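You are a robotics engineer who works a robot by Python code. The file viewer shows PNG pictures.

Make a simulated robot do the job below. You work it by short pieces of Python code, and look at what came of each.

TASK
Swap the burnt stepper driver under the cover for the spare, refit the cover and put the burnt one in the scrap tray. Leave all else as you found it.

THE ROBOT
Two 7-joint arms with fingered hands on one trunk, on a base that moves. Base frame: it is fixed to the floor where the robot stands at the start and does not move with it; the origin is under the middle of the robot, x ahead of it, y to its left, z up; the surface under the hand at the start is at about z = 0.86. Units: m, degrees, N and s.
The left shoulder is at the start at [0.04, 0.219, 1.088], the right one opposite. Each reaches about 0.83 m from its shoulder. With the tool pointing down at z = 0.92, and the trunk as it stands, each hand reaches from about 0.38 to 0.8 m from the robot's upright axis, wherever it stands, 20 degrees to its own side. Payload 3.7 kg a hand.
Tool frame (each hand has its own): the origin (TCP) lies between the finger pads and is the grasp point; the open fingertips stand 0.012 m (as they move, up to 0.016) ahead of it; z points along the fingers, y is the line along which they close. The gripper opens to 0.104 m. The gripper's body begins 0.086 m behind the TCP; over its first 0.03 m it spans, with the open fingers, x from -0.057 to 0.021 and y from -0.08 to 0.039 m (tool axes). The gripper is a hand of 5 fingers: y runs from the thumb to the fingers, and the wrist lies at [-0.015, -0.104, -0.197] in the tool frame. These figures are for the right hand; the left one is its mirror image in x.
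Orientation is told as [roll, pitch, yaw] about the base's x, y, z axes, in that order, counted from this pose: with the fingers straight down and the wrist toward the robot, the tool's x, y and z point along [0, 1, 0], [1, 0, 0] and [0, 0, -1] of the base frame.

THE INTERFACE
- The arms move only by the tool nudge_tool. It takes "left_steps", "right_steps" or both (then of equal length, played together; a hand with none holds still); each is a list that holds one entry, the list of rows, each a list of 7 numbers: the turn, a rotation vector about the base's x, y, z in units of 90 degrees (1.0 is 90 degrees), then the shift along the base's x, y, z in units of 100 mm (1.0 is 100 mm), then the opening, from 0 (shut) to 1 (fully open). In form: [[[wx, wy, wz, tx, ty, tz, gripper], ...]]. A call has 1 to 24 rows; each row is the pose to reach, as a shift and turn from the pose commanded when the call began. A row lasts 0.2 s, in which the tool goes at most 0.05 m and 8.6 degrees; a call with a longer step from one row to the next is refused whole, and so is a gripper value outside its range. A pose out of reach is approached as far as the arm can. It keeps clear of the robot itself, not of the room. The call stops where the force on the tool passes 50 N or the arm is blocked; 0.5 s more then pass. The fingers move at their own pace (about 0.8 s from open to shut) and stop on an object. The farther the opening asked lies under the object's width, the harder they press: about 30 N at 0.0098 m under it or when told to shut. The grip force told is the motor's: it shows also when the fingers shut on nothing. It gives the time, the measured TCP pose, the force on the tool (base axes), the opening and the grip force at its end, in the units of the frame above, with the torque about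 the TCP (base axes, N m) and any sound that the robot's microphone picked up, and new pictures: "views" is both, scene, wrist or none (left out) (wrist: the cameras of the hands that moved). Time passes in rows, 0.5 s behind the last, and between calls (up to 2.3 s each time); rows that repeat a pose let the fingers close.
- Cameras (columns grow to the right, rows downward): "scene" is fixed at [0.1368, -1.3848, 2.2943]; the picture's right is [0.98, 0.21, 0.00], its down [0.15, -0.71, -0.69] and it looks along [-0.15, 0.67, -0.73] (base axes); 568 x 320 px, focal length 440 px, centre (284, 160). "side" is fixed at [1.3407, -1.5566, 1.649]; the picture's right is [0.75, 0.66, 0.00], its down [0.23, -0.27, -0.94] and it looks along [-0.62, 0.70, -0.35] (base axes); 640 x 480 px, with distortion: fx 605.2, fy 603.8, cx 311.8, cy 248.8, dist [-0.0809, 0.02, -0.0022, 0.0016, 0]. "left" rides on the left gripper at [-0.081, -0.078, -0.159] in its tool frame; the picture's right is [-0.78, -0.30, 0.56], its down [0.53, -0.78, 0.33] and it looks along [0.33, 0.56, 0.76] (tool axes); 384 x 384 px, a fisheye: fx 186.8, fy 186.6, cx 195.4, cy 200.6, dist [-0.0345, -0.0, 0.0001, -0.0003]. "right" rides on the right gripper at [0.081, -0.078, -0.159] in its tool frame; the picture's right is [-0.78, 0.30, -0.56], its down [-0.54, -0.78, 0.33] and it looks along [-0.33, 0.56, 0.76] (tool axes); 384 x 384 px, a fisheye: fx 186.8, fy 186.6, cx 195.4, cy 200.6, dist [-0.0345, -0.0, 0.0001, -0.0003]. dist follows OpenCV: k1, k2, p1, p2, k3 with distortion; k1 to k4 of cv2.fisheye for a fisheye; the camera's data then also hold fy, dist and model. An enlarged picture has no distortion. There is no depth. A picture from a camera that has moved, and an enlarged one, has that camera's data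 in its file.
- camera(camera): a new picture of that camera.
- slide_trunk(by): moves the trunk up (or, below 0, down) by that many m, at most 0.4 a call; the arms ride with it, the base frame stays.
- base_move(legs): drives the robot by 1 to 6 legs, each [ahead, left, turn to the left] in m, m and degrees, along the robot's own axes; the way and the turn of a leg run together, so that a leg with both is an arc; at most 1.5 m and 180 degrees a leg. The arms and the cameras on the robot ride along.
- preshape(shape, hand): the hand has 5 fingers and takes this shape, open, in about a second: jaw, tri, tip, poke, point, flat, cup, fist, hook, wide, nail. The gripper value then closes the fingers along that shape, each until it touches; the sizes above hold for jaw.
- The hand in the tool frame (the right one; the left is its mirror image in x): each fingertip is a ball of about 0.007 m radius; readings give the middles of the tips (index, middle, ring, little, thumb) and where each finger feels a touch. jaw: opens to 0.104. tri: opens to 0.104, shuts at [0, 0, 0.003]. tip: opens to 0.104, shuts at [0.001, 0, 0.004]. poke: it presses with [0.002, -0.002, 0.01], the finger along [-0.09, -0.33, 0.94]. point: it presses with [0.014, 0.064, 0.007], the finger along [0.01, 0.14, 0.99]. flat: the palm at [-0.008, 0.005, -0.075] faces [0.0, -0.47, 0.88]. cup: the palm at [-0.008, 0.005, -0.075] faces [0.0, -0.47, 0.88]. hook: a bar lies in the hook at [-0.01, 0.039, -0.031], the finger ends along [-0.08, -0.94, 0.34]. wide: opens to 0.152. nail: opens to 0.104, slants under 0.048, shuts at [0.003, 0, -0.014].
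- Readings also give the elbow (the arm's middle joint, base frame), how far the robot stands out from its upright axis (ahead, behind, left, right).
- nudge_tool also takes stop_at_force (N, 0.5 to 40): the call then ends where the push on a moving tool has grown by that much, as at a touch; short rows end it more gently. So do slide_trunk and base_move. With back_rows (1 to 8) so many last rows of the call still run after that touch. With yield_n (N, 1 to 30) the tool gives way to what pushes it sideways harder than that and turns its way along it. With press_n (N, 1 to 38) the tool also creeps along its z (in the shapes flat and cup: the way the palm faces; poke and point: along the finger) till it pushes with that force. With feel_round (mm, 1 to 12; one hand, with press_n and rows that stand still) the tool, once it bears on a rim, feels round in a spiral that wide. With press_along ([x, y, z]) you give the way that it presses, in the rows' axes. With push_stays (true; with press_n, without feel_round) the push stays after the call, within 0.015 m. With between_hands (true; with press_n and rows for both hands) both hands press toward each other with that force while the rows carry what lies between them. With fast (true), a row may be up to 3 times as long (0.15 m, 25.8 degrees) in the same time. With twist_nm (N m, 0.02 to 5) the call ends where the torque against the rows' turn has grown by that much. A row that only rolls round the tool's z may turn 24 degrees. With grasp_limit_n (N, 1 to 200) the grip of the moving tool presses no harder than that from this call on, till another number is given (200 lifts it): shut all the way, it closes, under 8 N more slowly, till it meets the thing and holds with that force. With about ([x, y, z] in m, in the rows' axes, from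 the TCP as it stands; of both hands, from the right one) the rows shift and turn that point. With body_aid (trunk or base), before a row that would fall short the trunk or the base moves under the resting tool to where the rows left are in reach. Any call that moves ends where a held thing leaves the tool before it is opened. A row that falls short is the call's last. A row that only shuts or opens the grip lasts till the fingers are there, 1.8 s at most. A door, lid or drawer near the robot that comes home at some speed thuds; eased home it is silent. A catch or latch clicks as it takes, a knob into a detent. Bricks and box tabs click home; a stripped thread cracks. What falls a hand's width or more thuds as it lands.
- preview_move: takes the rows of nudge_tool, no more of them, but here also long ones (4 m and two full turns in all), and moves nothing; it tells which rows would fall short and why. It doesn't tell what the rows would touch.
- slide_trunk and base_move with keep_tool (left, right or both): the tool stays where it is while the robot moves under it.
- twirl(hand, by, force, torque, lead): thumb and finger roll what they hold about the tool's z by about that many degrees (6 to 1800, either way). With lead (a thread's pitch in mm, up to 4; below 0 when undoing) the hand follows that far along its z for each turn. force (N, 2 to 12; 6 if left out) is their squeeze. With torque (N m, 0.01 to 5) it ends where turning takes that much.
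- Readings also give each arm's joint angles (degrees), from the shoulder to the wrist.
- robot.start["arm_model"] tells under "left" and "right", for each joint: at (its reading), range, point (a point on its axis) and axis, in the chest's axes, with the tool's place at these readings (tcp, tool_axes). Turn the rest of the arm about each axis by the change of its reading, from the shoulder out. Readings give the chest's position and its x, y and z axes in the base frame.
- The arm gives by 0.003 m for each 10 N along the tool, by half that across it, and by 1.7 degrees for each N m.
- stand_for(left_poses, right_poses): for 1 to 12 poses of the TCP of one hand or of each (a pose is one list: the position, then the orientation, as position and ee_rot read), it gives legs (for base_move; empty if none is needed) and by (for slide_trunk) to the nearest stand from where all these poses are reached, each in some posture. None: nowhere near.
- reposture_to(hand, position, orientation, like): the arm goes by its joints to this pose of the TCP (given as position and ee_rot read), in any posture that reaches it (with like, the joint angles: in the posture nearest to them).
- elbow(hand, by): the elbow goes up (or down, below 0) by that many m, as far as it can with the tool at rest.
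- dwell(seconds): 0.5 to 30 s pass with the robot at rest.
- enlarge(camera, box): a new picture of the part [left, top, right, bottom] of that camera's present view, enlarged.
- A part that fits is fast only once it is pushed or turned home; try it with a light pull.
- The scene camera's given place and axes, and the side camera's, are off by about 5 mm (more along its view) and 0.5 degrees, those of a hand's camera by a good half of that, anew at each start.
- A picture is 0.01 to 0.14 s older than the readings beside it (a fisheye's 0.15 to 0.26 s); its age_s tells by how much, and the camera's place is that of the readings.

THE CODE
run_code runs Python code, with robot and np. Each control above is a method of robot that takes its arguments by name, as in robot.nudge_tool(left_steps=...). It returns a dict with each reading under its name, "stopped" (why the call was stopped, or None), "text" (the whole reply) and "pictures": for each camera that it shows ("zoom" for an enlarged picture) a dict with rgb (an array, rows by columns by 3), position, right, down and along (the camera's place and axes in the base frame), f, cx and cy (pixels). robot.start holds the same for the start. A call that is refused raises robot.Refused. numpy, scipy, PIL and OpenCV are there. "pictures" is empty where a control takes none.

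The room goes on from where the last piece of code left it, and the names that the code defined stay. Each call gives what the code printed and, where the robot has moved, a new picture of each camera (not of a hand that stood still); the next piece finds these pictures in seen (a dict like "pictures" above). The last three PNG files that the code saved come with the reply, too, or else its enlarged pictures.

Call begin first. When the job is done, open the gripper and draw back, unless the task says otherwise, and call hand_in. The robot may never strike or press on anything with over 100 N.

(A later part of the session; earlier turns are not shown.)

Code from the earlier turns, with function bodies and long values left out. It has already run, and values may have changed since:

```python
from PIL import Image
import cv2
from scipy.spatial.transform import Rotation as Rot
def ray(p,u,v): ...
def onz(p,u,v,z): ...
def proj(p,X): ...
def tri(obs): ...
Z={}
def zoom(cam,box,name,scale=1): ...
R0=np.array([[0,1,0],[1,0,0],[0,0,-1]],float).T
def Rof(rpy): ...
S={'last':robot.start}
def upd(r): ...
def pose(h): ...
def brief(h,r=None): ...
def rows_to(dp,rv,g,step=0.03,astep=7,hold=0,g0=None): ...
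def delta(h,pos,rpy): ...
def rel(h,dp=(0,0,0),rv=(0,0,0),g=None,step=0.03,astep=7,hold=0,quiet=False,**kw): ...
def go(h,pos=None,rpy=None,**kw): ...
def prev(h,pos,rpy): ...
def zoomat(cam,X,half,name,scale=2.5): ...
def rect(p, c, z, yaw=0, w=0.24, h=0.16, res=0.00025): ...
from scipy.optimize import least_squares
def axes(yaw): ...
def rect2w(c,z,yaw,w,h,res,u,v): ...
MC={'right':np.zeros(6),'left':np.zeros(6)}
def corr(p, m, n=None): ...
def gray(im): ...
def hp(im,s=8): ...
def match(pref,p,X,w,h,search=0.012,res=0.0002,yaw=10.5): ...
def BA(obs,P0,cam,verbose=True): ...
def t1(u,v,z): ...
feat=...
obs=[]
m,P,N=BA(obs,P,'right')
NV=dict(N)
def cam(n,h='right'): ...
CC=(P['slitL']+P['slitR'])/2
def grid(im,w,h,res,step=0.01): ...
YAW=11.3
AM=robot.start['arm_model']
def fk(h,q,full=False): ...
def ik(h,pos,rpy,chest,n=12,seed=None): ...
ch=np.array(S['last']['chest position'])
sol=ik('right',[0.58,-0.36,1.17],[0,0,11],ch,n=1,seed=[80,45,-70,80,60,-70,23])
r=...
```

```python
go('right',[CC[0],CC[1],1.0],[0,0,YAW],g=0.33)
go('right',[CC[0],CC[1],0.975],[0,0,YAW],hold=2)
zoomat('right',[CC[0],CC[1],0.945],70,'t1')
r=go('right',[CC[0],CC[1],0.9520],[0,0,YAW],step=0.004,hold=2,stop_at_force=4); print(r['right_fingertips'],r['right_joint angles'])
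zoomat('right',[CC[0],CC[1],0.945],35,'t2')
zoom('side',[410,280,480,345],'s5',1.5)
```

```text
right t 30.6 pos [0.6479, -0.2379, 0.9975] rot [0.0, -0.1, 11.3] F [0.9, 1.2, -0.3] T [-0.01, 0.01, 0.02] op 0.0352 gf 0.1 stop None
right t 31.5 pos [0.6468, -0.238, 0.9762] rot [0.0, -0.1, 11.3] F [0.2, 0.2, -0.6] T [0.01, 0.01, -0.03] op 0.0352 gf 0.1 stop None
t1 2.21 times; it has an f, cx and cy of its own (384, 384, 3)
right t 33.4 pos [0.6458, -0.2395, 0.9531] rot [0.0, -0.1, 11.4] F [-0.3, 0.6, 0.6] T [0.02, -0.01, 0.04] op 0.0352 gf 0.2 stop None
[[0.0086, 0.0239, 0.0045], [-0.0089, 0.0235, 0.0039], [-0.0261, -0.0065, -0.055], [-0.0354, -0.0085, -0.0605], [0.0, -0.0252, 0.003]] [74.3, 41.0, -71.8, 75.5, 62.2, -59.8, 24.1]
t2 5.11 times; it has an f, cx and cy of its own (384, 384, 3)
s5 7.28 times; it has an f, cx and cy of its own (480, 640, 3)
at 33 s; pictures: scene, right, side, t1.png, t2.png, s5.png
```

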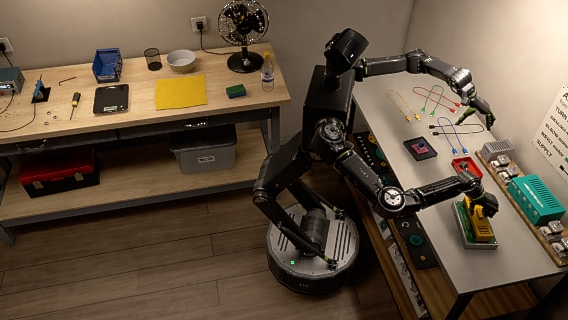

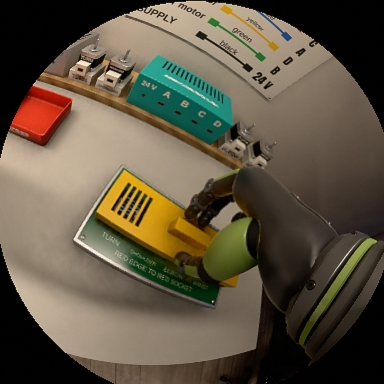

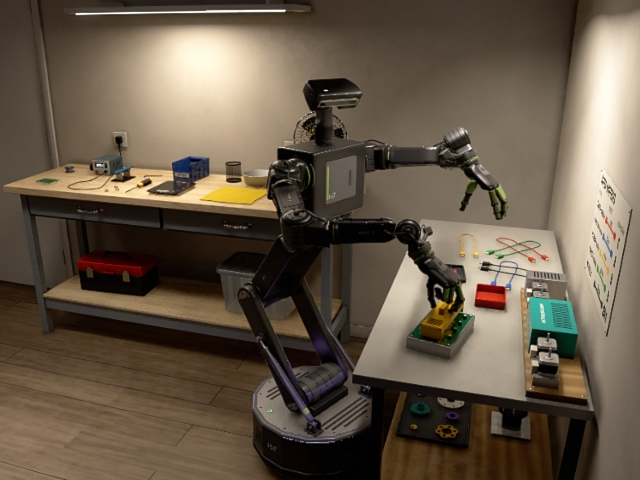

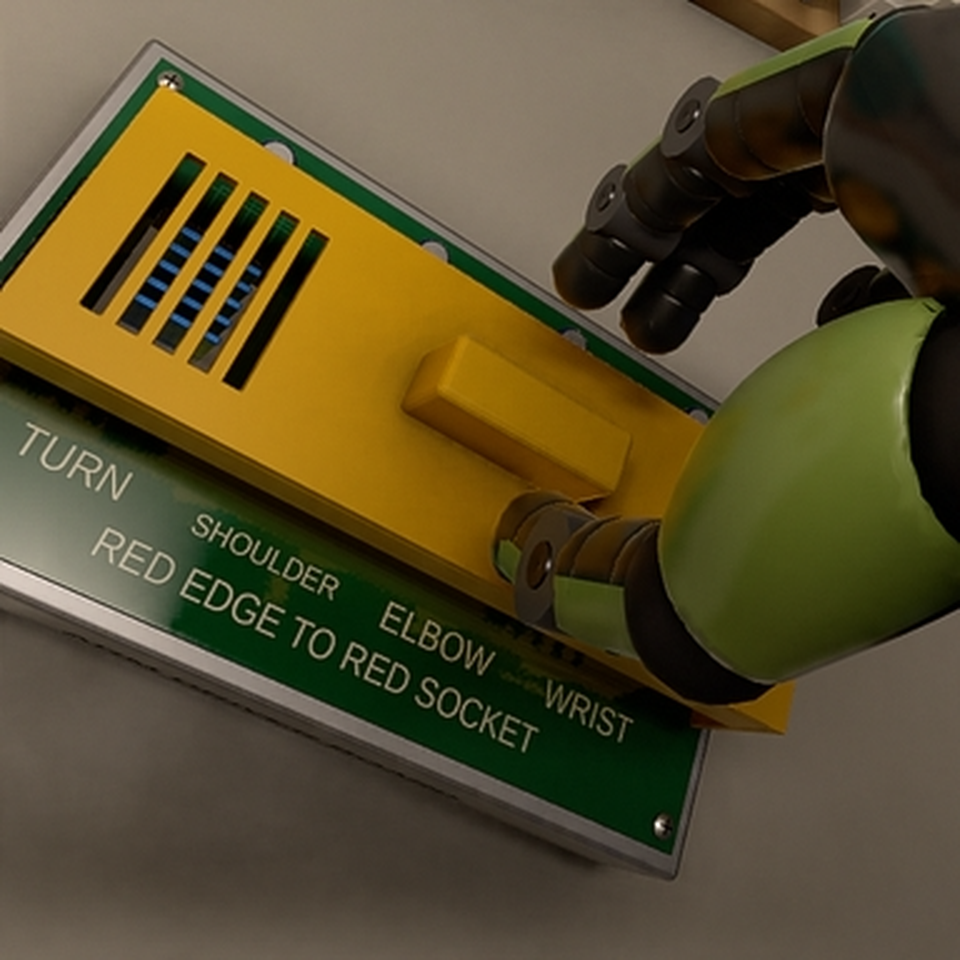

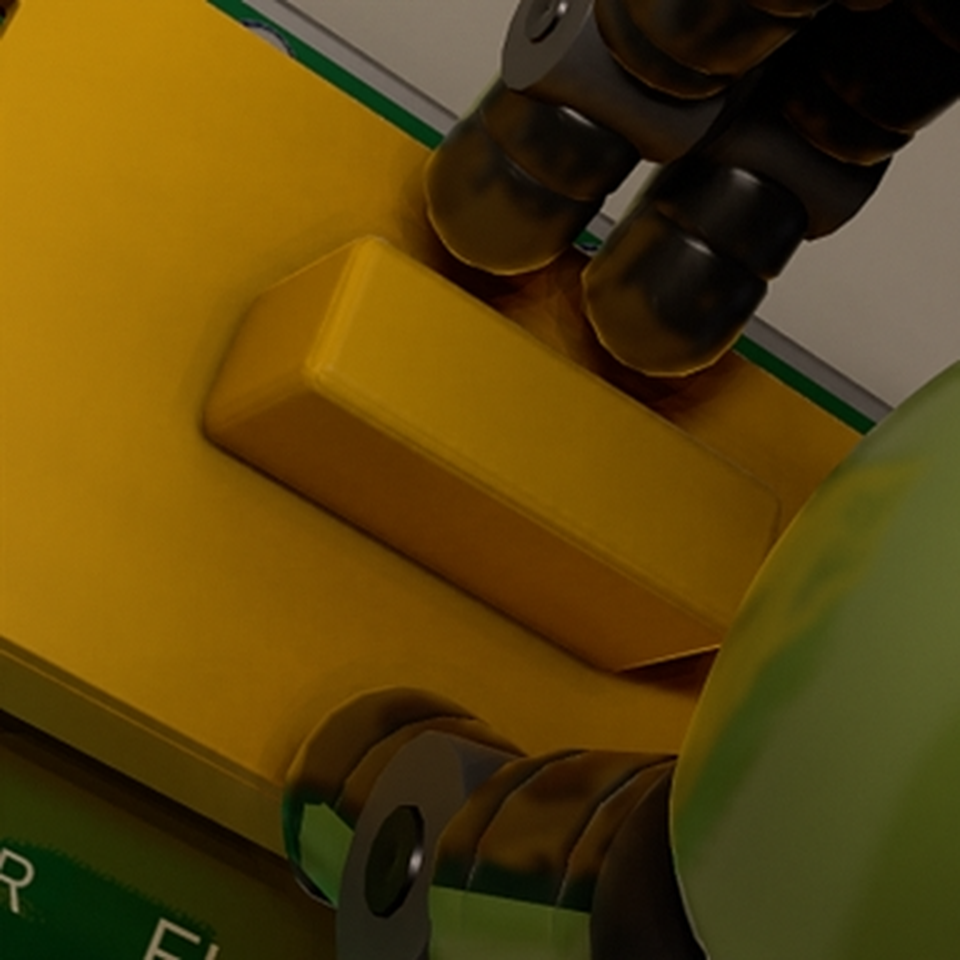

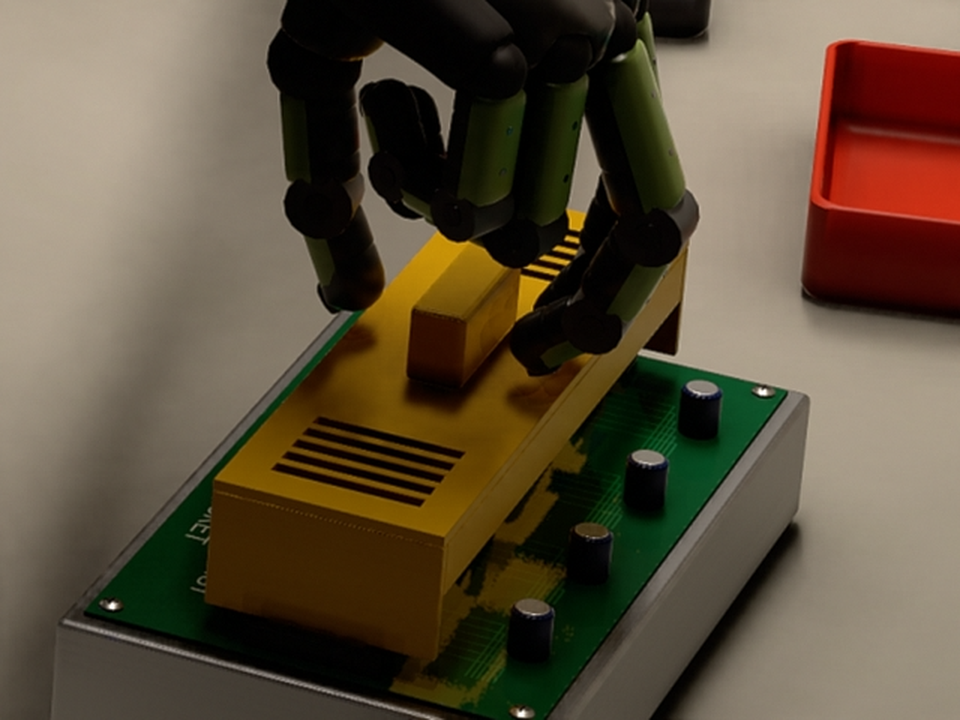

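```python
def locate(p,names=None,search=0.004,thr=0.75,refv='rv0'):
    out={}
    for n in (names or feat):
        X,w,h=feat[n]
        uv,sc=match(cam(refv),p,P[n],w,h,search=search)
        if sc>thr: out[n]=(uv,onz(p,*uv,P[n][2])-P[n],sc)
    return out
for n,o in locate(cam('t1')).items(): print(n,o[1]*1000,round(o[2],2))
zoomat('right',[CC[0],CC[1],0.945],75,'t3')
for n,o in locate(cam('t3')).items(): print(n,o[1]*1000,round(o[2],2))
```

```text
TURN [-0.1641 -0.3243  0.    ] 0.87
SHO [-0.1265 -0.5994  0.    ] 0.95
ELB [-0.0226 -0.8952  0.    ] 0.95
WRI [ 0.1102 -1.1777  0.    ] 0.95
RED [-0.2025 -0.5877  0.    ] 0.92
SOC [-0.0434 -1.0118  0.    ] 0.97
slitL [-0.0202 -0.179   0.    ] 0.87
t3 2.06 times; it has an f, cx and cy of its own (384, 384, 3)
TURN [1.493  0.6948 0.    ] 0.83
SHO [1.4967 0.5062 0.    ] 0.95
ELB [1.5184 0.3504 0.    ] 0.94
WRI [1.557  0.2514 0.    ] 0.96
RED [1.439  0.5143 0.    ] 0.94
SOC [1.4905 0.3014 0.    ] 0.97
slitL [1.7301 0.7035 0.    ] 0.89
at 33 s; pictures: t3.png
```

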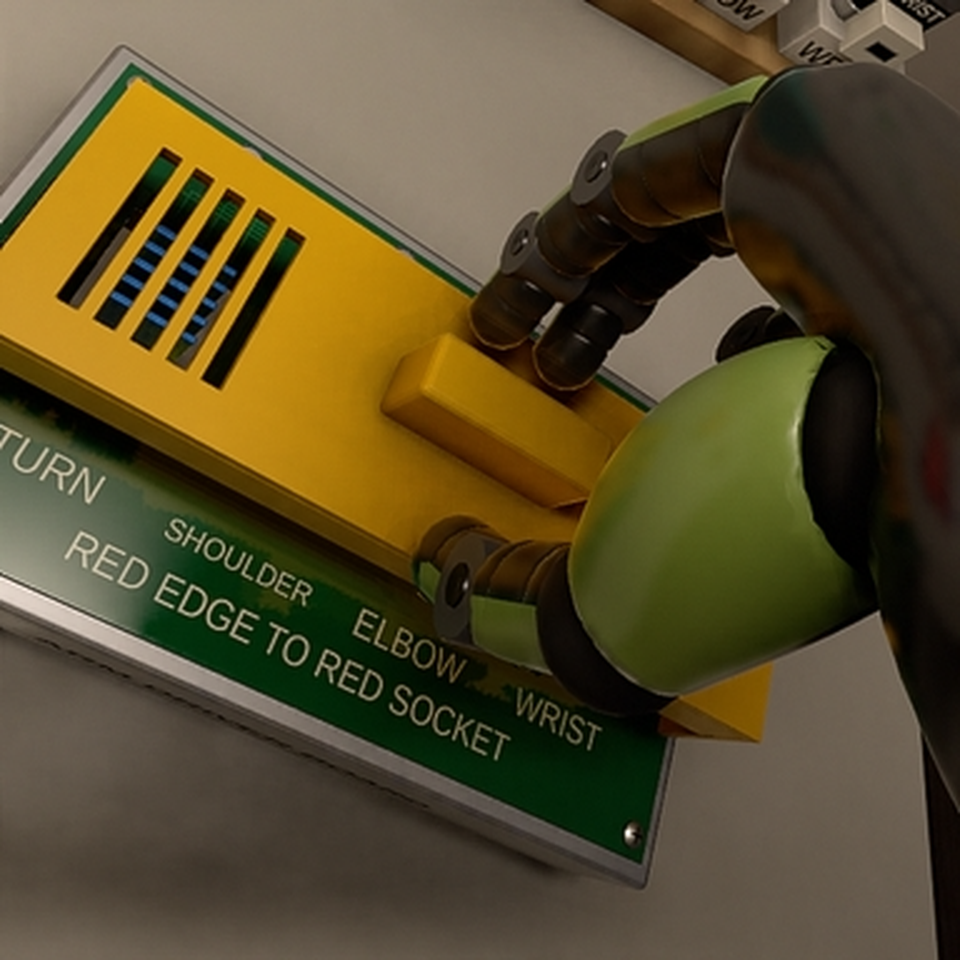

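```python
def toolpt(n,v,h='right'):
    p,e=Z[n]['tool'][h]; return p+Rof(e)@np.array(v)
tipobs=[('t2',[0.0086,0.0239,0.0045],(502/2.5,198/2.5)),('t2',[-0.0089,0.0235,0.0039],(660/2.5,298/2.5))]
for n,v,uv in tipobs:
    print(proj(cam(n),toolpt(n,v))*2.5,proj(Z[n],toolpt(n,v))*2.5,np.array(uv)*2.5)
def drawtips(n,tips,h='right',scale=2.5):
    p=cam(n,h) if n not in NV else corr(Z[n],MC[h])
    im=cv2.resize(p['rgb'],None,fx=scale,fy=scale,interpolation=cv2.INTER_CUBIC)
    im=(255*(im/255.)**0.6).astype('u1')
    for v in tips:
        X=toolpt(n,v,h); uv=proj(p,X)*scale; d=(X-p['position'])@p['along']
        cv2.circle(im,(int(uv[0]),int(uv[1])),int(0.007*p['f']/d*scale),(0,255,255),1,cv2.LINE_AA)
    return im
Image.fromarray(drawtips('t2',S['last']['right_fingertips'])).save('a.png')
```

```text
[501.537  206.8924] [524.8622 177.6069] [502. 198.]
[661.3282 312.3384] [682.3538 280.7999] [660. 298.]
at 33 s; pictures: a.png
```

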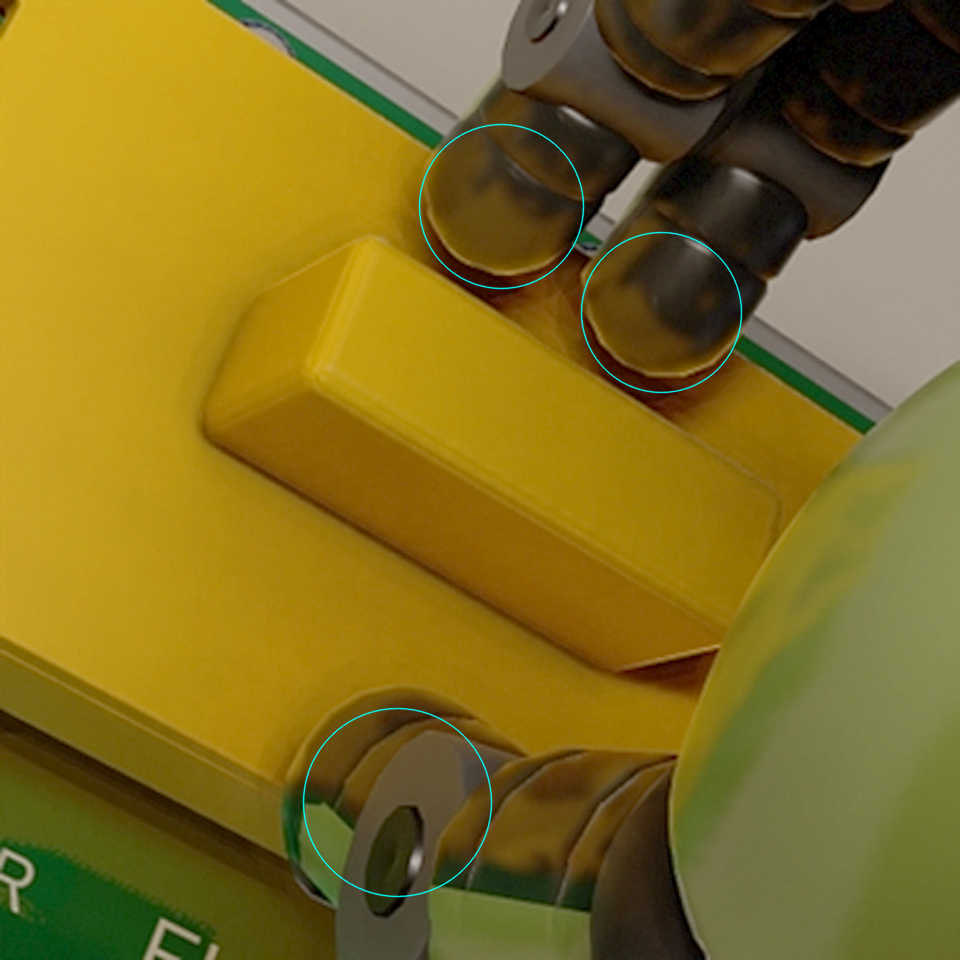

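```python
def BA(obs,P0,h,tips=(),zfix={},verbose=True,sp=0.0006,sr=0.1):
    names=sorted(P0); vs=sorted({o[0] for o in obs})
    def unpack(x): return x[:6],{n:x[6+3*i:9+3*i] for i,n in enumerate(names)},{v:x[6+3*len(names)+6*i:12+3*len(names)+6*i] for i,v in enumerate(vs)}
    def f(x):
        m,P,N=unpack(x); cams={v:corr(Z[v],m,N[v]) for v in vs}
        r=[(proj(cams[v],P[n])-uv)/0.2 for v,n,uv in obs]
        r+=[m[:3]/0.003,m[3:]/np.radians(0.35)]
        for v in vs: r+=[N[v][:3]/sp,N[v][3:]/np.radians(sr)]
        for n,v,uv in tips: r.append((proj(corr(Z[n],m),toolpt(n,v,h))-uv)/(0.0005*Z[n]['f']/0.2))
        for n,(z,s) in zfix.items(): r.append([(P[n][2]-z)/s])
        return np.concatenate(r)
    x0=np.concatenate([MC[h]]+[P0[n] for n in names]+[np.zeros(6*len(vs))])
    s=least_squares(f,x0,loss='soft_l1',x_scale=0.001)
    m,P,N=unpack(s.x); cov=np.linalg.inv(s.jac.T@s.jac); sd=np.sqrt(np.diag(cov))
    if verbose:
        print('mount mm',m[:3]*1000,'deg',np.degrees(m[3:]),'sd',sd[:3]*1000,np.degrees(sd[3:6]))
        print('rms px',np.sqrt(np.mean((f(s.x)[:2*len(obs)]*0.2)**2)))
        for i,n in enumerate(names): print(n,P[n],sd[6+3*i:9+3*i]*1000)
        for v in vs: print(v,N[v][:3]*1000,np.degrees(N[v][3:]))
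    return m,P,N
for v in ('t1','t3'):
    for n,o in locate(cam(v),thr=0.85).items(): obs.append((v,n,o[0]))
m,P,N=BA(obs,P,'right',tipobs,{'slitL':(0.9378,0.0012)})
MC['right']=m.copy(); NV.update(N)
CC=(P['slitL']+P['slitR'])/2; print('CC',CC)
def truetool(n,h='right'):
    p,e=Z[n]['tool'][h]; c0=corr(Z[n],MC[h]); nn=NV[n]; Rn=Rot.from_rotvec(nn[3:]).as_matrix()
    pos=c0['position']+nn[:3]+Rn@(p-c0['position']); R=Rn@Rof(e)
    return pos,Rot.from_matrix(R@R0.T).as_euler('xyz',degrees=True)
print(truetool('t3'))
```

```text
mount mm [1.0206 0.7185 3.9716] deg [ 0.5707  0.2439 -0.0886] sd [0.8146 0.7805 1.4273] [0.1974 0.2024 0.2111]
rms px 0.038760762685374775
ELB [ 0.6175 -0.267   0.8996] [0.8134 0.5801 1.0694]
RED [ 0.5964 -0.2148  0.8996] [0.8551 0.6416 1.027 ]
SHO [ 0.6093 -0.2238  0.8996] [0.849  0.6262 1.0369]
SOC [ 0.6098 -0.2849  0.8996] [0.7972 0.5734 1.0823]
TURN [ 0.6012 -0.1809  0.8996] [0.92   0.7229 1.0368]
WRI [ 0.626  -0.3093  0.8997] [0.8178 0.5902 1.1321]
slitL [ 0.6348 -0.1742  0.9382] [0.9376 0.7248 0.9693]
slitR [ 0.6597 -0.3033  0.9383] [0.8441 0.5973 1.075 ]
r1 [ 0.0851  0.2973 -0.0944] [ 0.0674  0.0073 -0.0088]
r2 [-0.172   0.5934  0.4202] [ 0.0062 -0.0196  0.0912]
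rv0 [-1.0372 -0.8601  0.1539] [-0.061   0.0781 -0.0366]
rv1 [ 0.5537 -0.1058 -0.5925] [ 0.005  -0.0306 -0.0356]
rv2 [0.2005 0.1525 0.1351] [ 0.0021 -0.0333  0.0498]
rv3 [ 0.1048 -0.0638  1.2816] [-0.0243 -0.0864 -0.0006]
t1 [ 0.5684  0.0549 -0.6803] [ 0.1279 -0.0132 -0.0324]
t3 [-0.9863 -0.2503 -0.3592] [-0.0504  0.0387  0.0125]
CC [ 0.6472 -0.2388  0.9383]
(array([ 0.6447, -0.2399,  0.9527]), array([-0.0417, -0.0521, 11.4126]))
at 33 s; pictures: none, as the robot has not moved
```

```python
def fix(n,h='right',names=None,search=0.004,thr=0.8,verbose=True):
    """locate view n against the board's fixed marks; stores the pose correction"""
    NV.pop(n,None); c=cam(n,h)
    L=locate(c,names or BOARD,search,thr)
    def f(x):
        q=corr(Z[n],MC[h],x)
        return np.concatenate([(proj(q,P[k])-o[0])/0.15 for k,o in L.items()]+[x[:3]/0.0008,x[3:]/np.radians(0.1)])
    s=least_squares(f,np.zeros(6),loss='soft_l1',x_scale=0.001); NV[n]=s.x
    tp=truetool(n,h)
    if verbose: print(n,len(L),'marks, corr',s.x[:3]*1000,np.degrees(s.x[3:]),'res',np.abs(s.fun[:2*len(L)]).max()*0.15 if L else None,'tool',tp[0],tp[1].round(2))
    return tp
BOARD=['TURN','SHO','ELB','WRI','RED','SOC']
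def touch(h):
    for l in S['last']['text'].split('\n'):
        if not any(l.startswith(k) for k in ('clock','left_p','left_e','left_c','left_torq','left_o','left_g','left_s','left_j','right_p','right_e','right_c','right_torq','right_o','right_g','right_s','right_j','trunk','robot x','stands','chest','left_f' if h=='right' else 'right_f')): print('  ',l)
rel('right',[0.0025,0.0011,-0.0012],hold=2)
zoomat('right',[CC[0],CC[1],0.945],75,'t4'); fix('t4')
rel('right',g=0.2,hold=3); touch('right')
rel('right',g=0.0,hold=6,grasp_limit_n=25); touch('right')
zoomat('right',[CC[0],CC[1],0.945],75,'t5'); fix('t5')
zoom('side',[410,280,480,345],'s5',1.5)
```

```text
right t 34.1 pos [0.6488, -0.2394, 0.9512] rot [0.1, -0.1, 11.4] F [0.3, 0.8, 0.5] T [0.03, 0.01, -0.03] op 0.0352 gf 0.1 stop None
t4 2.04 times; it has an f, cx and cy of its own (384, 384, 3)
t4 5 marks, corr [-1.4855  0.18    0.3911] [-0.0076  0.0314 -0.0359] res 0.024462957279411057 tool [ 0.6472 -0.2393  0.9516] [ 0.1  -0.07 11.36]
right t 35.9 pos [0.6487, -0.2396, 0.9513] rot [0.0, -0.1, 11.4] F [-0.2, -0.8, 0.3] T [-0.01, 0.01, 0.0] op 0.0194 gf 0.0 stop None
   left_mean force: [-0.1, 0.05, -0.11]
   right_mean force: [-0.32, -0.08, -0.06]
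   right_fingertips: [[0.0088, 0.0182, 0.0052], [-0.01, 0.0179, 0.0044], [-0.0249, -0.0067, -0.0558], [-0.0359, -0.008, -0.0616], [0.0005, -0.019, 0.0027]]
   right joints allow a turn about the tool's z of: [100.0, -60.0]
right t 38.1 pos [0.6487, -0.2397, 0.9517] rot [0.0, -0.2, 11.2] F [2.8, -0.9, -0.2] T [0.05, -0.03, -0.07] op 0.0055 gf 25.2 stop None
    right_touch [[0.0091, 0.0066, 0.0046], [-0.0067, 0.0073, 0.0032], None, None, [0.0003, -0.0069, 0.0031]]
   left_mean force: [-0.15, 0.03, 0.1]
   right_mean force: [1.14, -0.44, 0.33]
   right_fingertips: [[0.0093, 0.0115, 0.0048], [-0.0068, 0.011, 0.0039], [-0.0257, -0.0052, -0.065], [-0.0366, -0.0065, -0.0704], [-0.0006, -0.0126, 0.0034]]
   right_touch: [[0.0091, 0.0066, 0.0046], [-0.0067, 0.0073, 0.0032], -, -, [0.0003, -0.0069, 0.0031]]
   right joints allow a turn about the tool's z of: [100.0, -60.0]
t5 2.04 times; it has an f, cx and cy of its own (384, 384, 3)
t5 5 marks, corr [-1.6093 -0.4289 -0.3706] [-0.0015  0.052  -0.079 ] res 0.0352457445603136 tool [ 0.6469 -0.2403  0.9512] [ 0.01 -0.15 11.12]
s5 7.28 times; it has an f, cx and cy of its own (480, 640, 3)
at 38 s; pictures: scene, right, side, t4.png, t5.png, s5.png
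```

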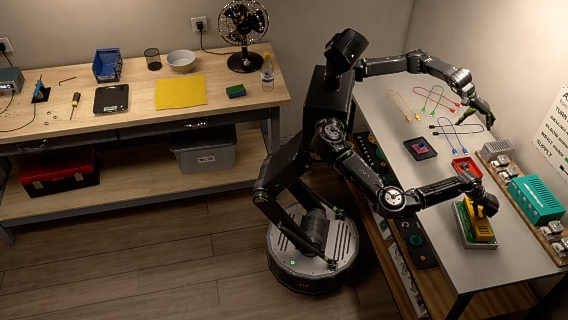

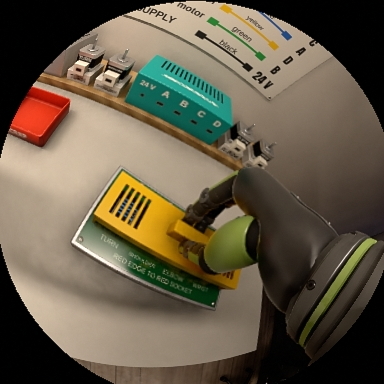

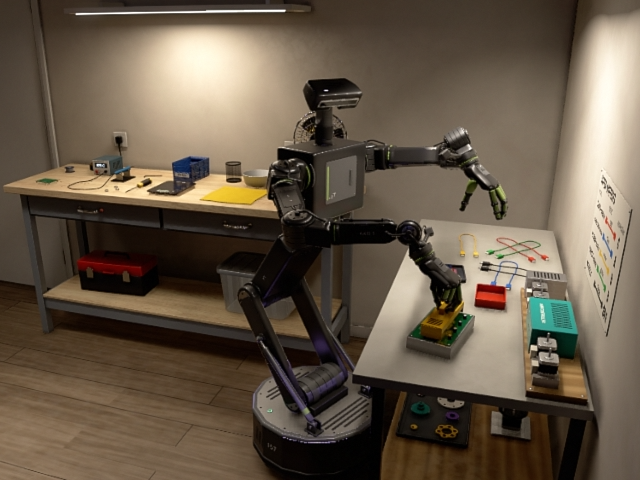

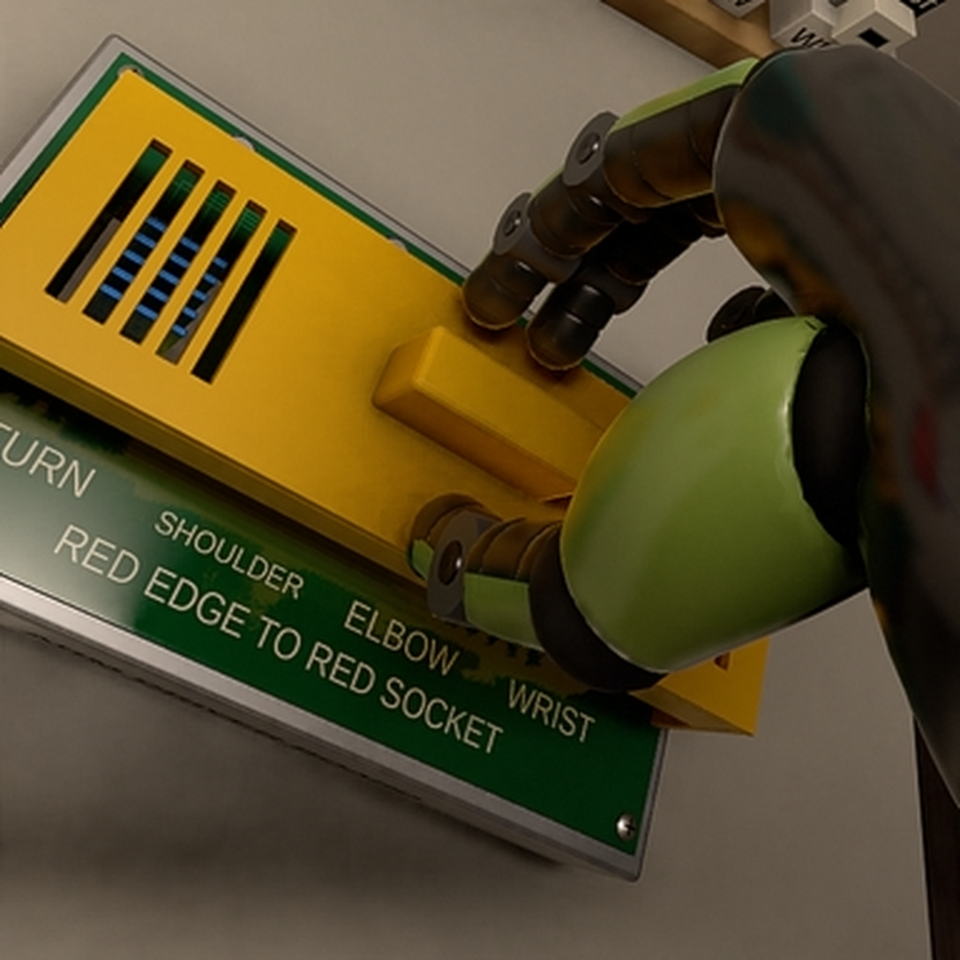

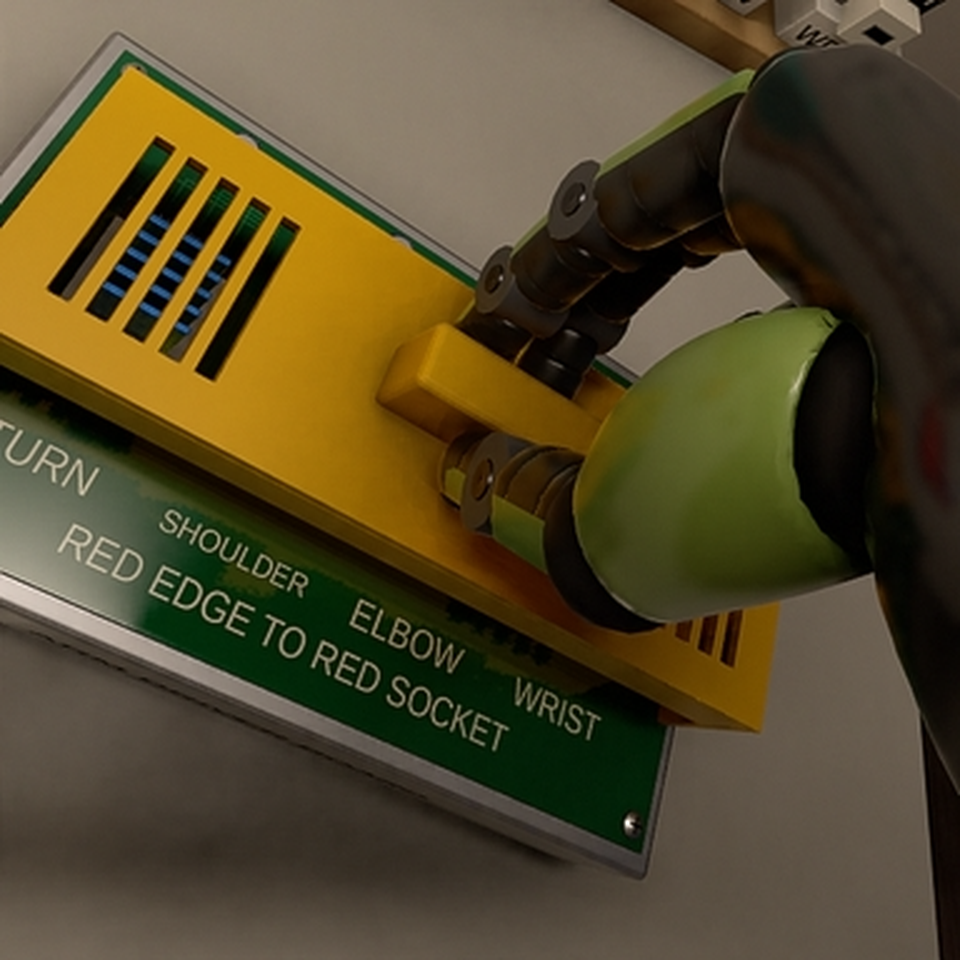

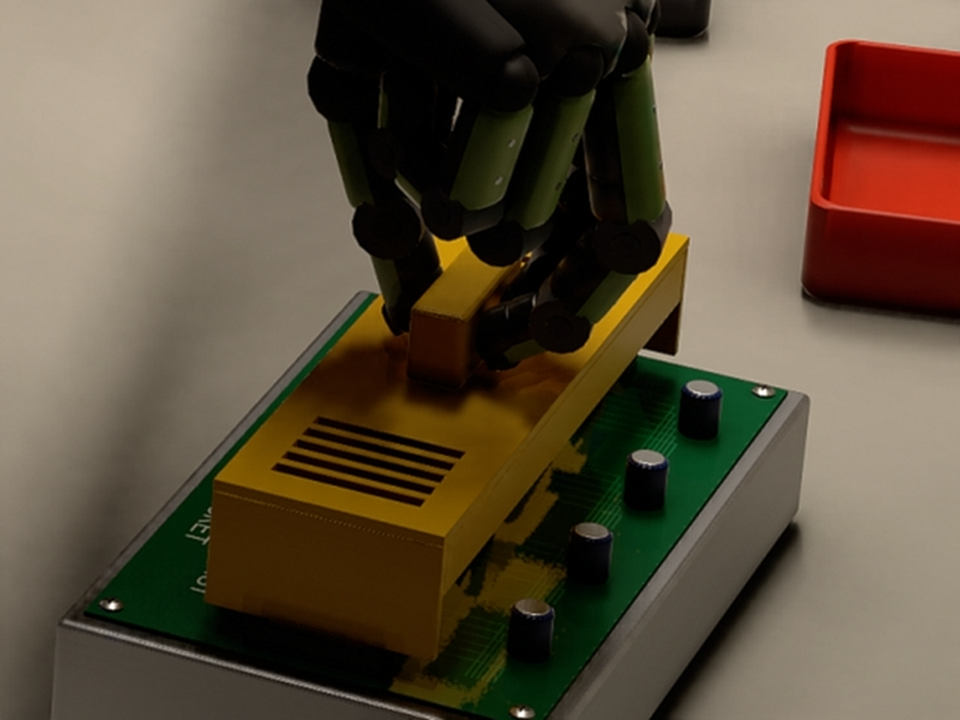

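```python
Z['cover_seated_side']=Z['s5']
def mf(h='right'): return np.array(S['last'].get(h+'_mean force',S['last'][h+'_contact_force']))
for i in range(5):
    r=rel('right',[0,0,0.0015],hold=3); print('   mean',mf())
    if abs(mf()[2])>18: break
touch('right')
zoom('side',[410,280,480,345],'s6',1.5)
zoomat('right',[CC[0],CC[1],0.945],75,'t6'); fix('t6')
```

```text
right t 39.0 pos [0.6485, -0.2397, 0.9519] rot [0.0, -0.1, 11.3] F [4.0, -1.4, -3.1] T [0.05, -0.02, -0.06] op 0.0054 gf 25.0 stop None
    right_touch [[0.0088, 0.0071, 0.0046], [-0.0073, 0.007, 0.0036], None, None, [0.0003, -0.0065, 0.0035]]
   mean [ 3.16 -1.29 -2.73]
right t 39.9 pos [0.6486, -0.2397, 0.9521] rot [0.0, 0.1, 11.1] F [3.1, -1.1, -5.2] T [0.03, -0.03, -0.05] op 0.0053 gf 24.5 stop None
    right_touch [[0.0095, 0.0073, 0.0044], [-0.007, 0.0073, 0.0033], None, None, [-0.0001, -0.0072, 0.0036]]
   mean [ 2.54 -1.72 -5.11]
right t 41.2 pos [0.6504, -0.2379, 0.9564] rot [0.1, -0.1, 11.3] F [0.3, 0.2, -0.7] T [-0.01, 0.01, -0.05] op 0.0057 gf 25.3 stop None
    right_touch [[0.009, 0.0074, 0.0052], [-0.0075, 0.0074, 0.0036], None, None, [0.0002, -0.0074, 0.0027]]
    heard pop
   mean [ 0.23 -0.27 -1.37]
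right t 42.0 pos [0.6478, -0.2388, 0.957] rot [0.0, -0.1, 11.2] F [0.5, 0.9, -1.2] T [0.01, -0.04, -0.01] op 0.0056 gf 24.9 stop None
    right_touch [[0.0086, 0.0064, 0.005], [-0.0081, 0.0068, 0.0032], None, None, [-0.0001, -0.0065, 0.0029]]
   mean [ 0.09  0.68 -0.91]
right t 43.5 pos [0.6481, -0.2384, 0.9597] rot [0.1, -0.1, 11.3] F [-0.1, 0.8, -0.6] T [0.02, 0.01, 0.01] op 0.0056 gf 24.5 stop None
    right_touch [[0.0091, 0.0081, 0.0049], [-0.0082, 0.0069, 0.0028], None, None, [0.0004, -0.007, 0.0043]]
   mean [ 0.29  0.12 -0.5 ]
   left_mean force: [-0.16, 0.25, 0.09]
   right_mean force: [0.29, 0.12, -0.5]
   right_fingertips: [[0.0093, 0.0115, 0.0048], [-0.0076, 0.0107, 0.004], [-0.0253, -0.0042, -0.0662], [-0.0373, -0.0051, -0.0709], [-0.0006, -0.0126, 0.0034]]
   right_touch: [[0.0091, 0.0081, 0.0049], [-0.0082, 0.0069, 0.0028], -, -, [0.0004, -0.007, 0.0043]]
   right joints allow a turn about the tool's z of: [100.0, -60.0]
s6 7.28 times; it has an f, cx and cy of its own (480, 640, 3)
t6 2.03 times; it has an f, cx and cy of its own (384, 384, 3)
t6 6 marks, corr [-0.2849 -1.5378  0.2968] [-0.0507  0.0087 -0.0679] res 0.03617180840993228 tool [ 0.6477 -0.2402  0.96  ] [ 0.05 -0.08 11.23]
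at 44 s; pictures: scene, right, side, s6.png, t6.png
```

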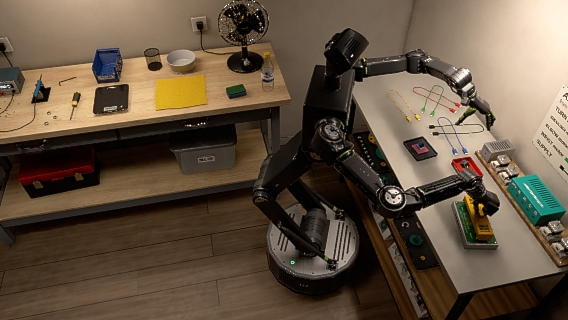

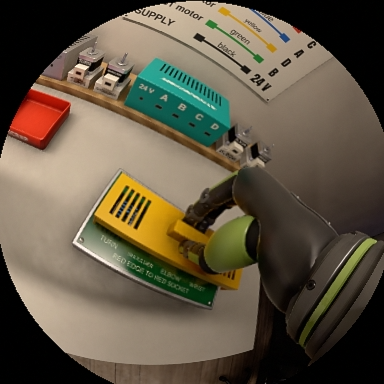

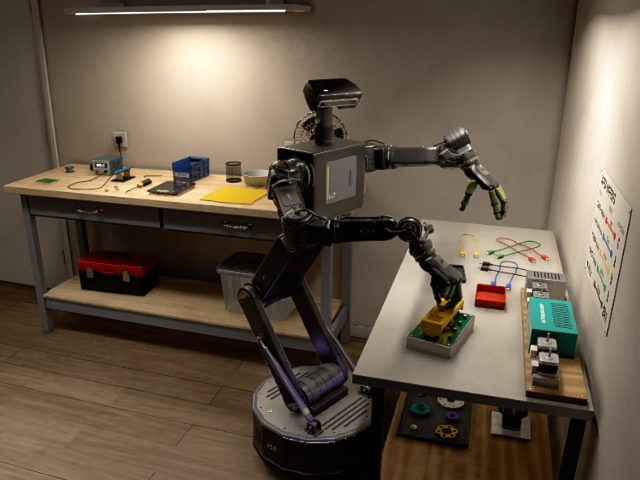

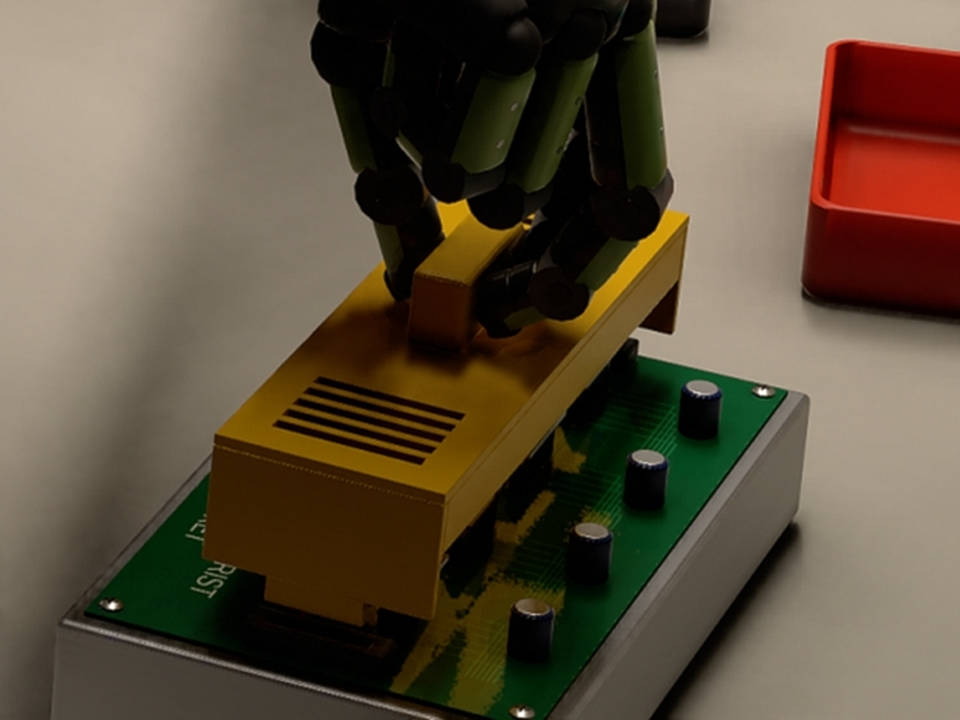

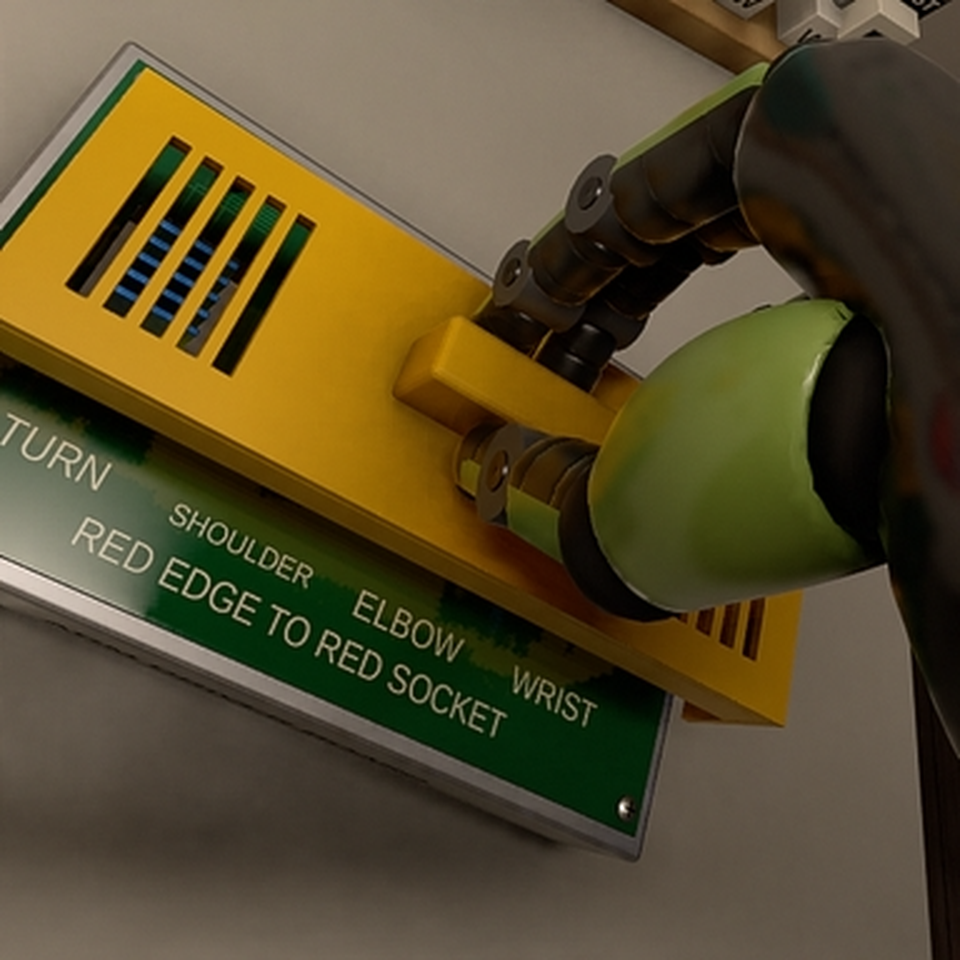

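```python
rel('right',[0,0,0.03],step=0.006)
zoom('side',[405,270,485,345],'s6',1.5)
rel('right',[0,0,0.07],step=0.02)
zoom('side',[405,290,485,355],'s7',1.5)
zoomat('left',[CC[0],CC[1],0.91],40,'l2')
```

```text
right t 44.9 pos [0.6469, -0.2374, 0.9905] rot [0.0, -0.1, 11.3] F [-0.2, -0.1, 0.3] T [0.02, -0.01, 0.01] op 0.0056 gf 25.3 stop None
    right_touch [[0.0092, 0.0065, 0.0045], [-0.0076, 0.0069, 0.0026], None, None, [-0.0001, -0.0069, 0.0028]]
s6 6.31 times; it has an f, cx and cy of its own (480, 640, 3)
right t 46.1 pos [0.6478, -0.2398, 1.0607] rot [0.0, -0.1, 11.2] F [-0.3, 0.4, -1.3] T [0.0, -0.01, -0.02] op 0.0056 gf 25.1 stop None
    right_touch [[0.009, 0.0068, 0.0047], [-0.008, 0.0066, 0.0034], None, None, [-0.0002, -0.0076, 0.0029]]
s7 7.26 times; it has an f, cx and cy of its own (480, 640, 3)
l2 0.95 times; it has an f, cx and cy of its own (384, 384, 3)
at 46 s; pictures: scene, right, side, s6.png, s7.png, l2.png
```

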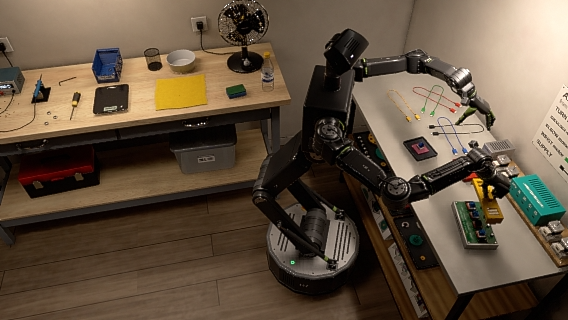

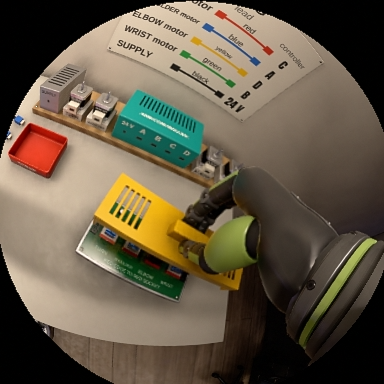

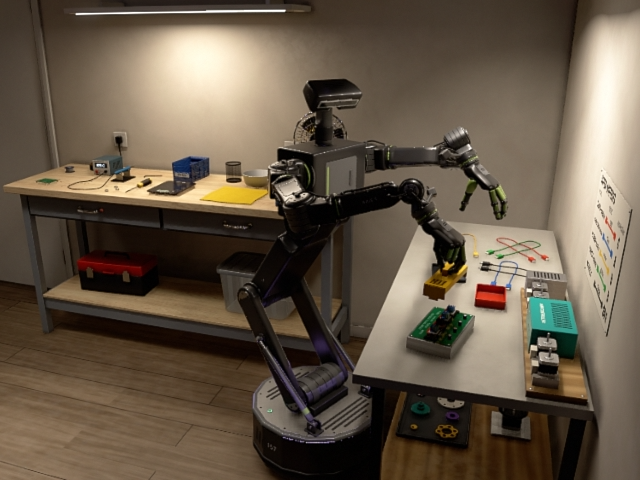

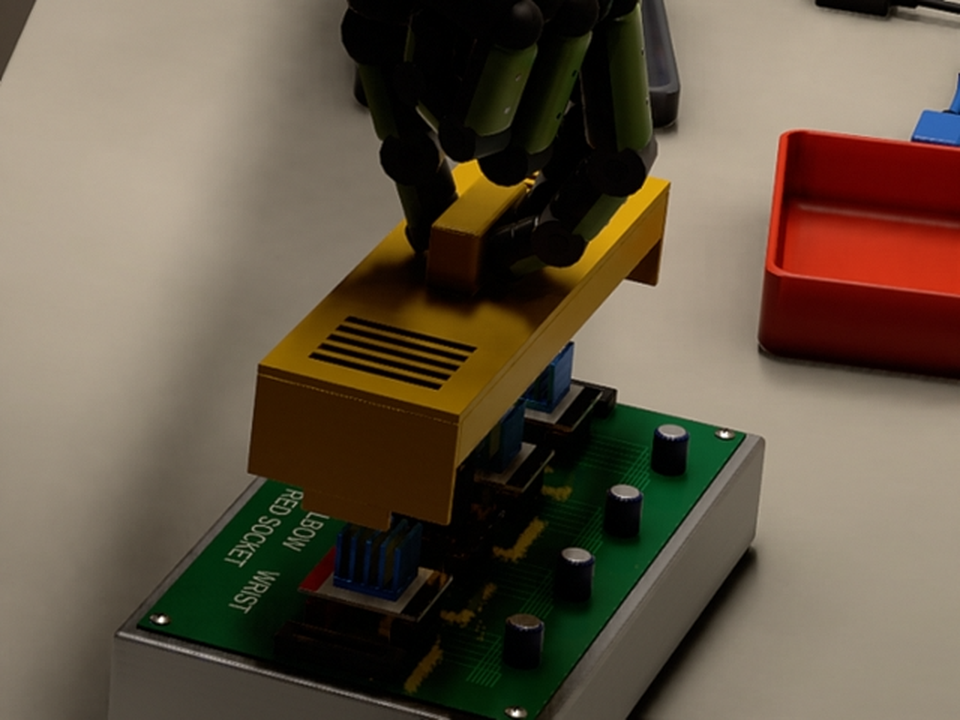

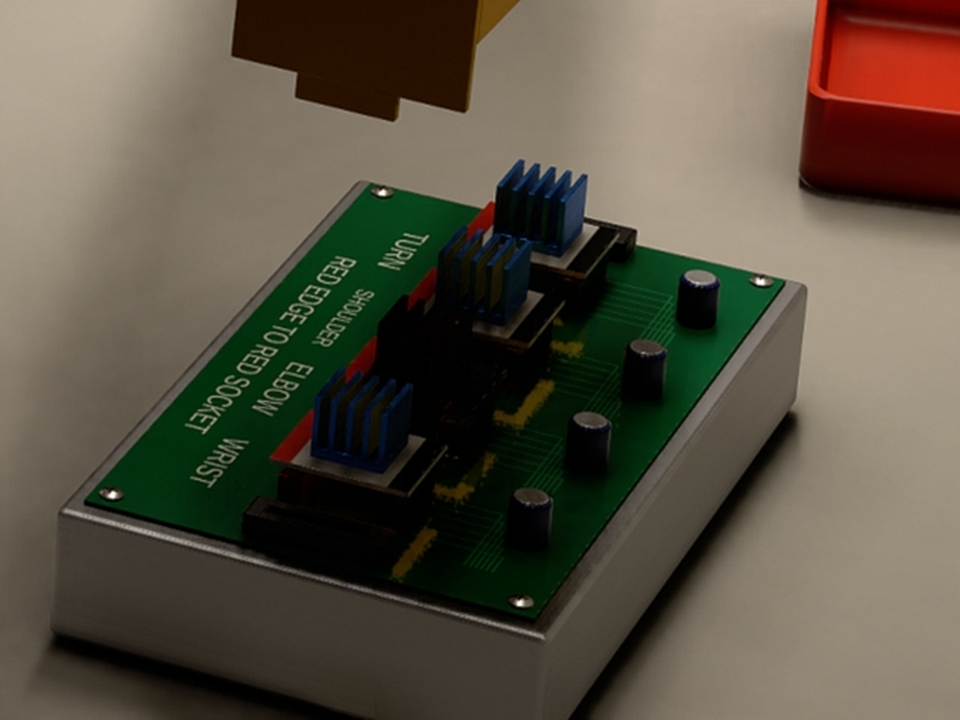

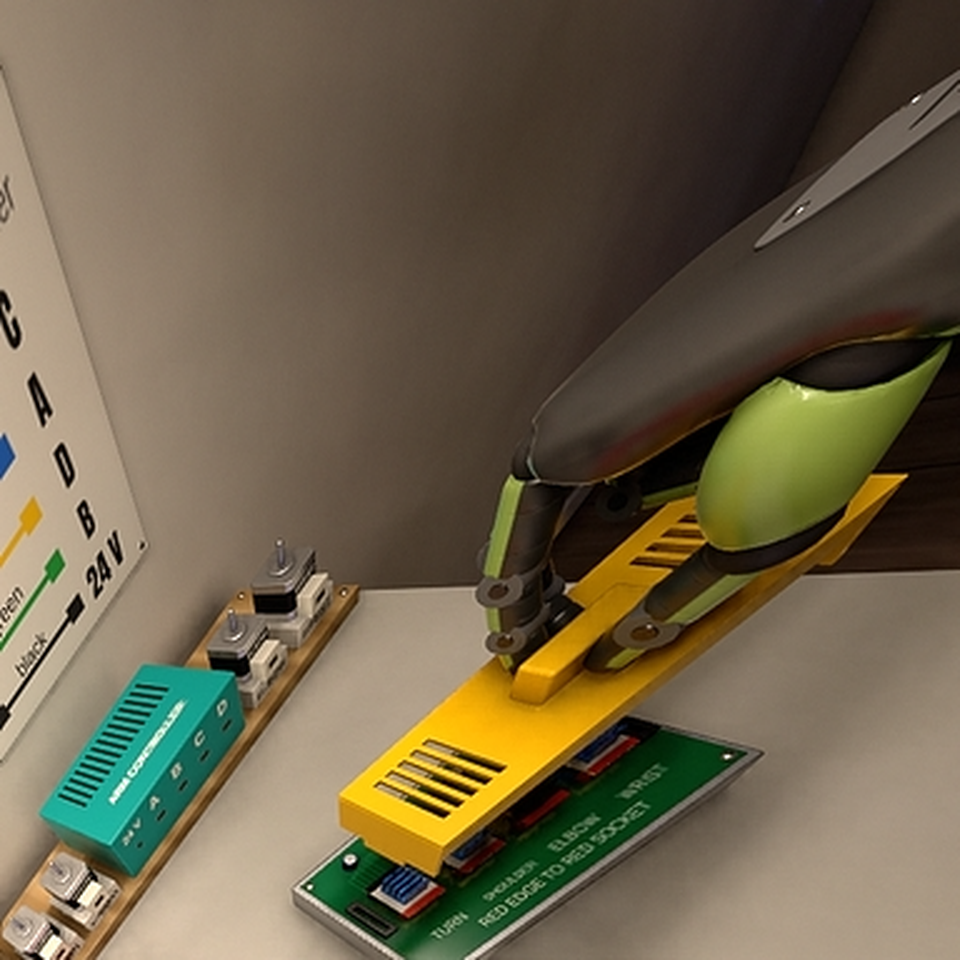

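```python
p=seen['right']; pc=corr(p,MC['right'])
for uv in [(222,343),(100,336),(60,327),(228,300)]: print(onz(pc,*uv,0.866))
sc=seen['scene']
for uv in [(459,291),(355,78),(437,66)]: print('scene',onz(sc,*uv,0.852))
sd=seen['side']
for uv in [(353,374),(421,219),(594,409)]: print('side',onz(sd,*uv,0.852))
```

```text
[ 0.5756 -0.5368  0.866 ]
[ 0.4663 -0.2694  0.866 ]
[ 0.4314 -0.2012  0.866 ]
[ 0.686  -0.4896  0.866 ]
scene [ 0.5855 -0.5412  0.852 ]
scene [0.0983 0.6381 0.852 ]
scene [0.5407 0.85   0.852 ]
side [ 0.5887 -0.5488  0.852 ]
side [0.0614 0.6134 0.852 ]
side [ 1.0842 -0.3167  0.852 ]
at 46 s; pictures: none, as the robot has not moved
```

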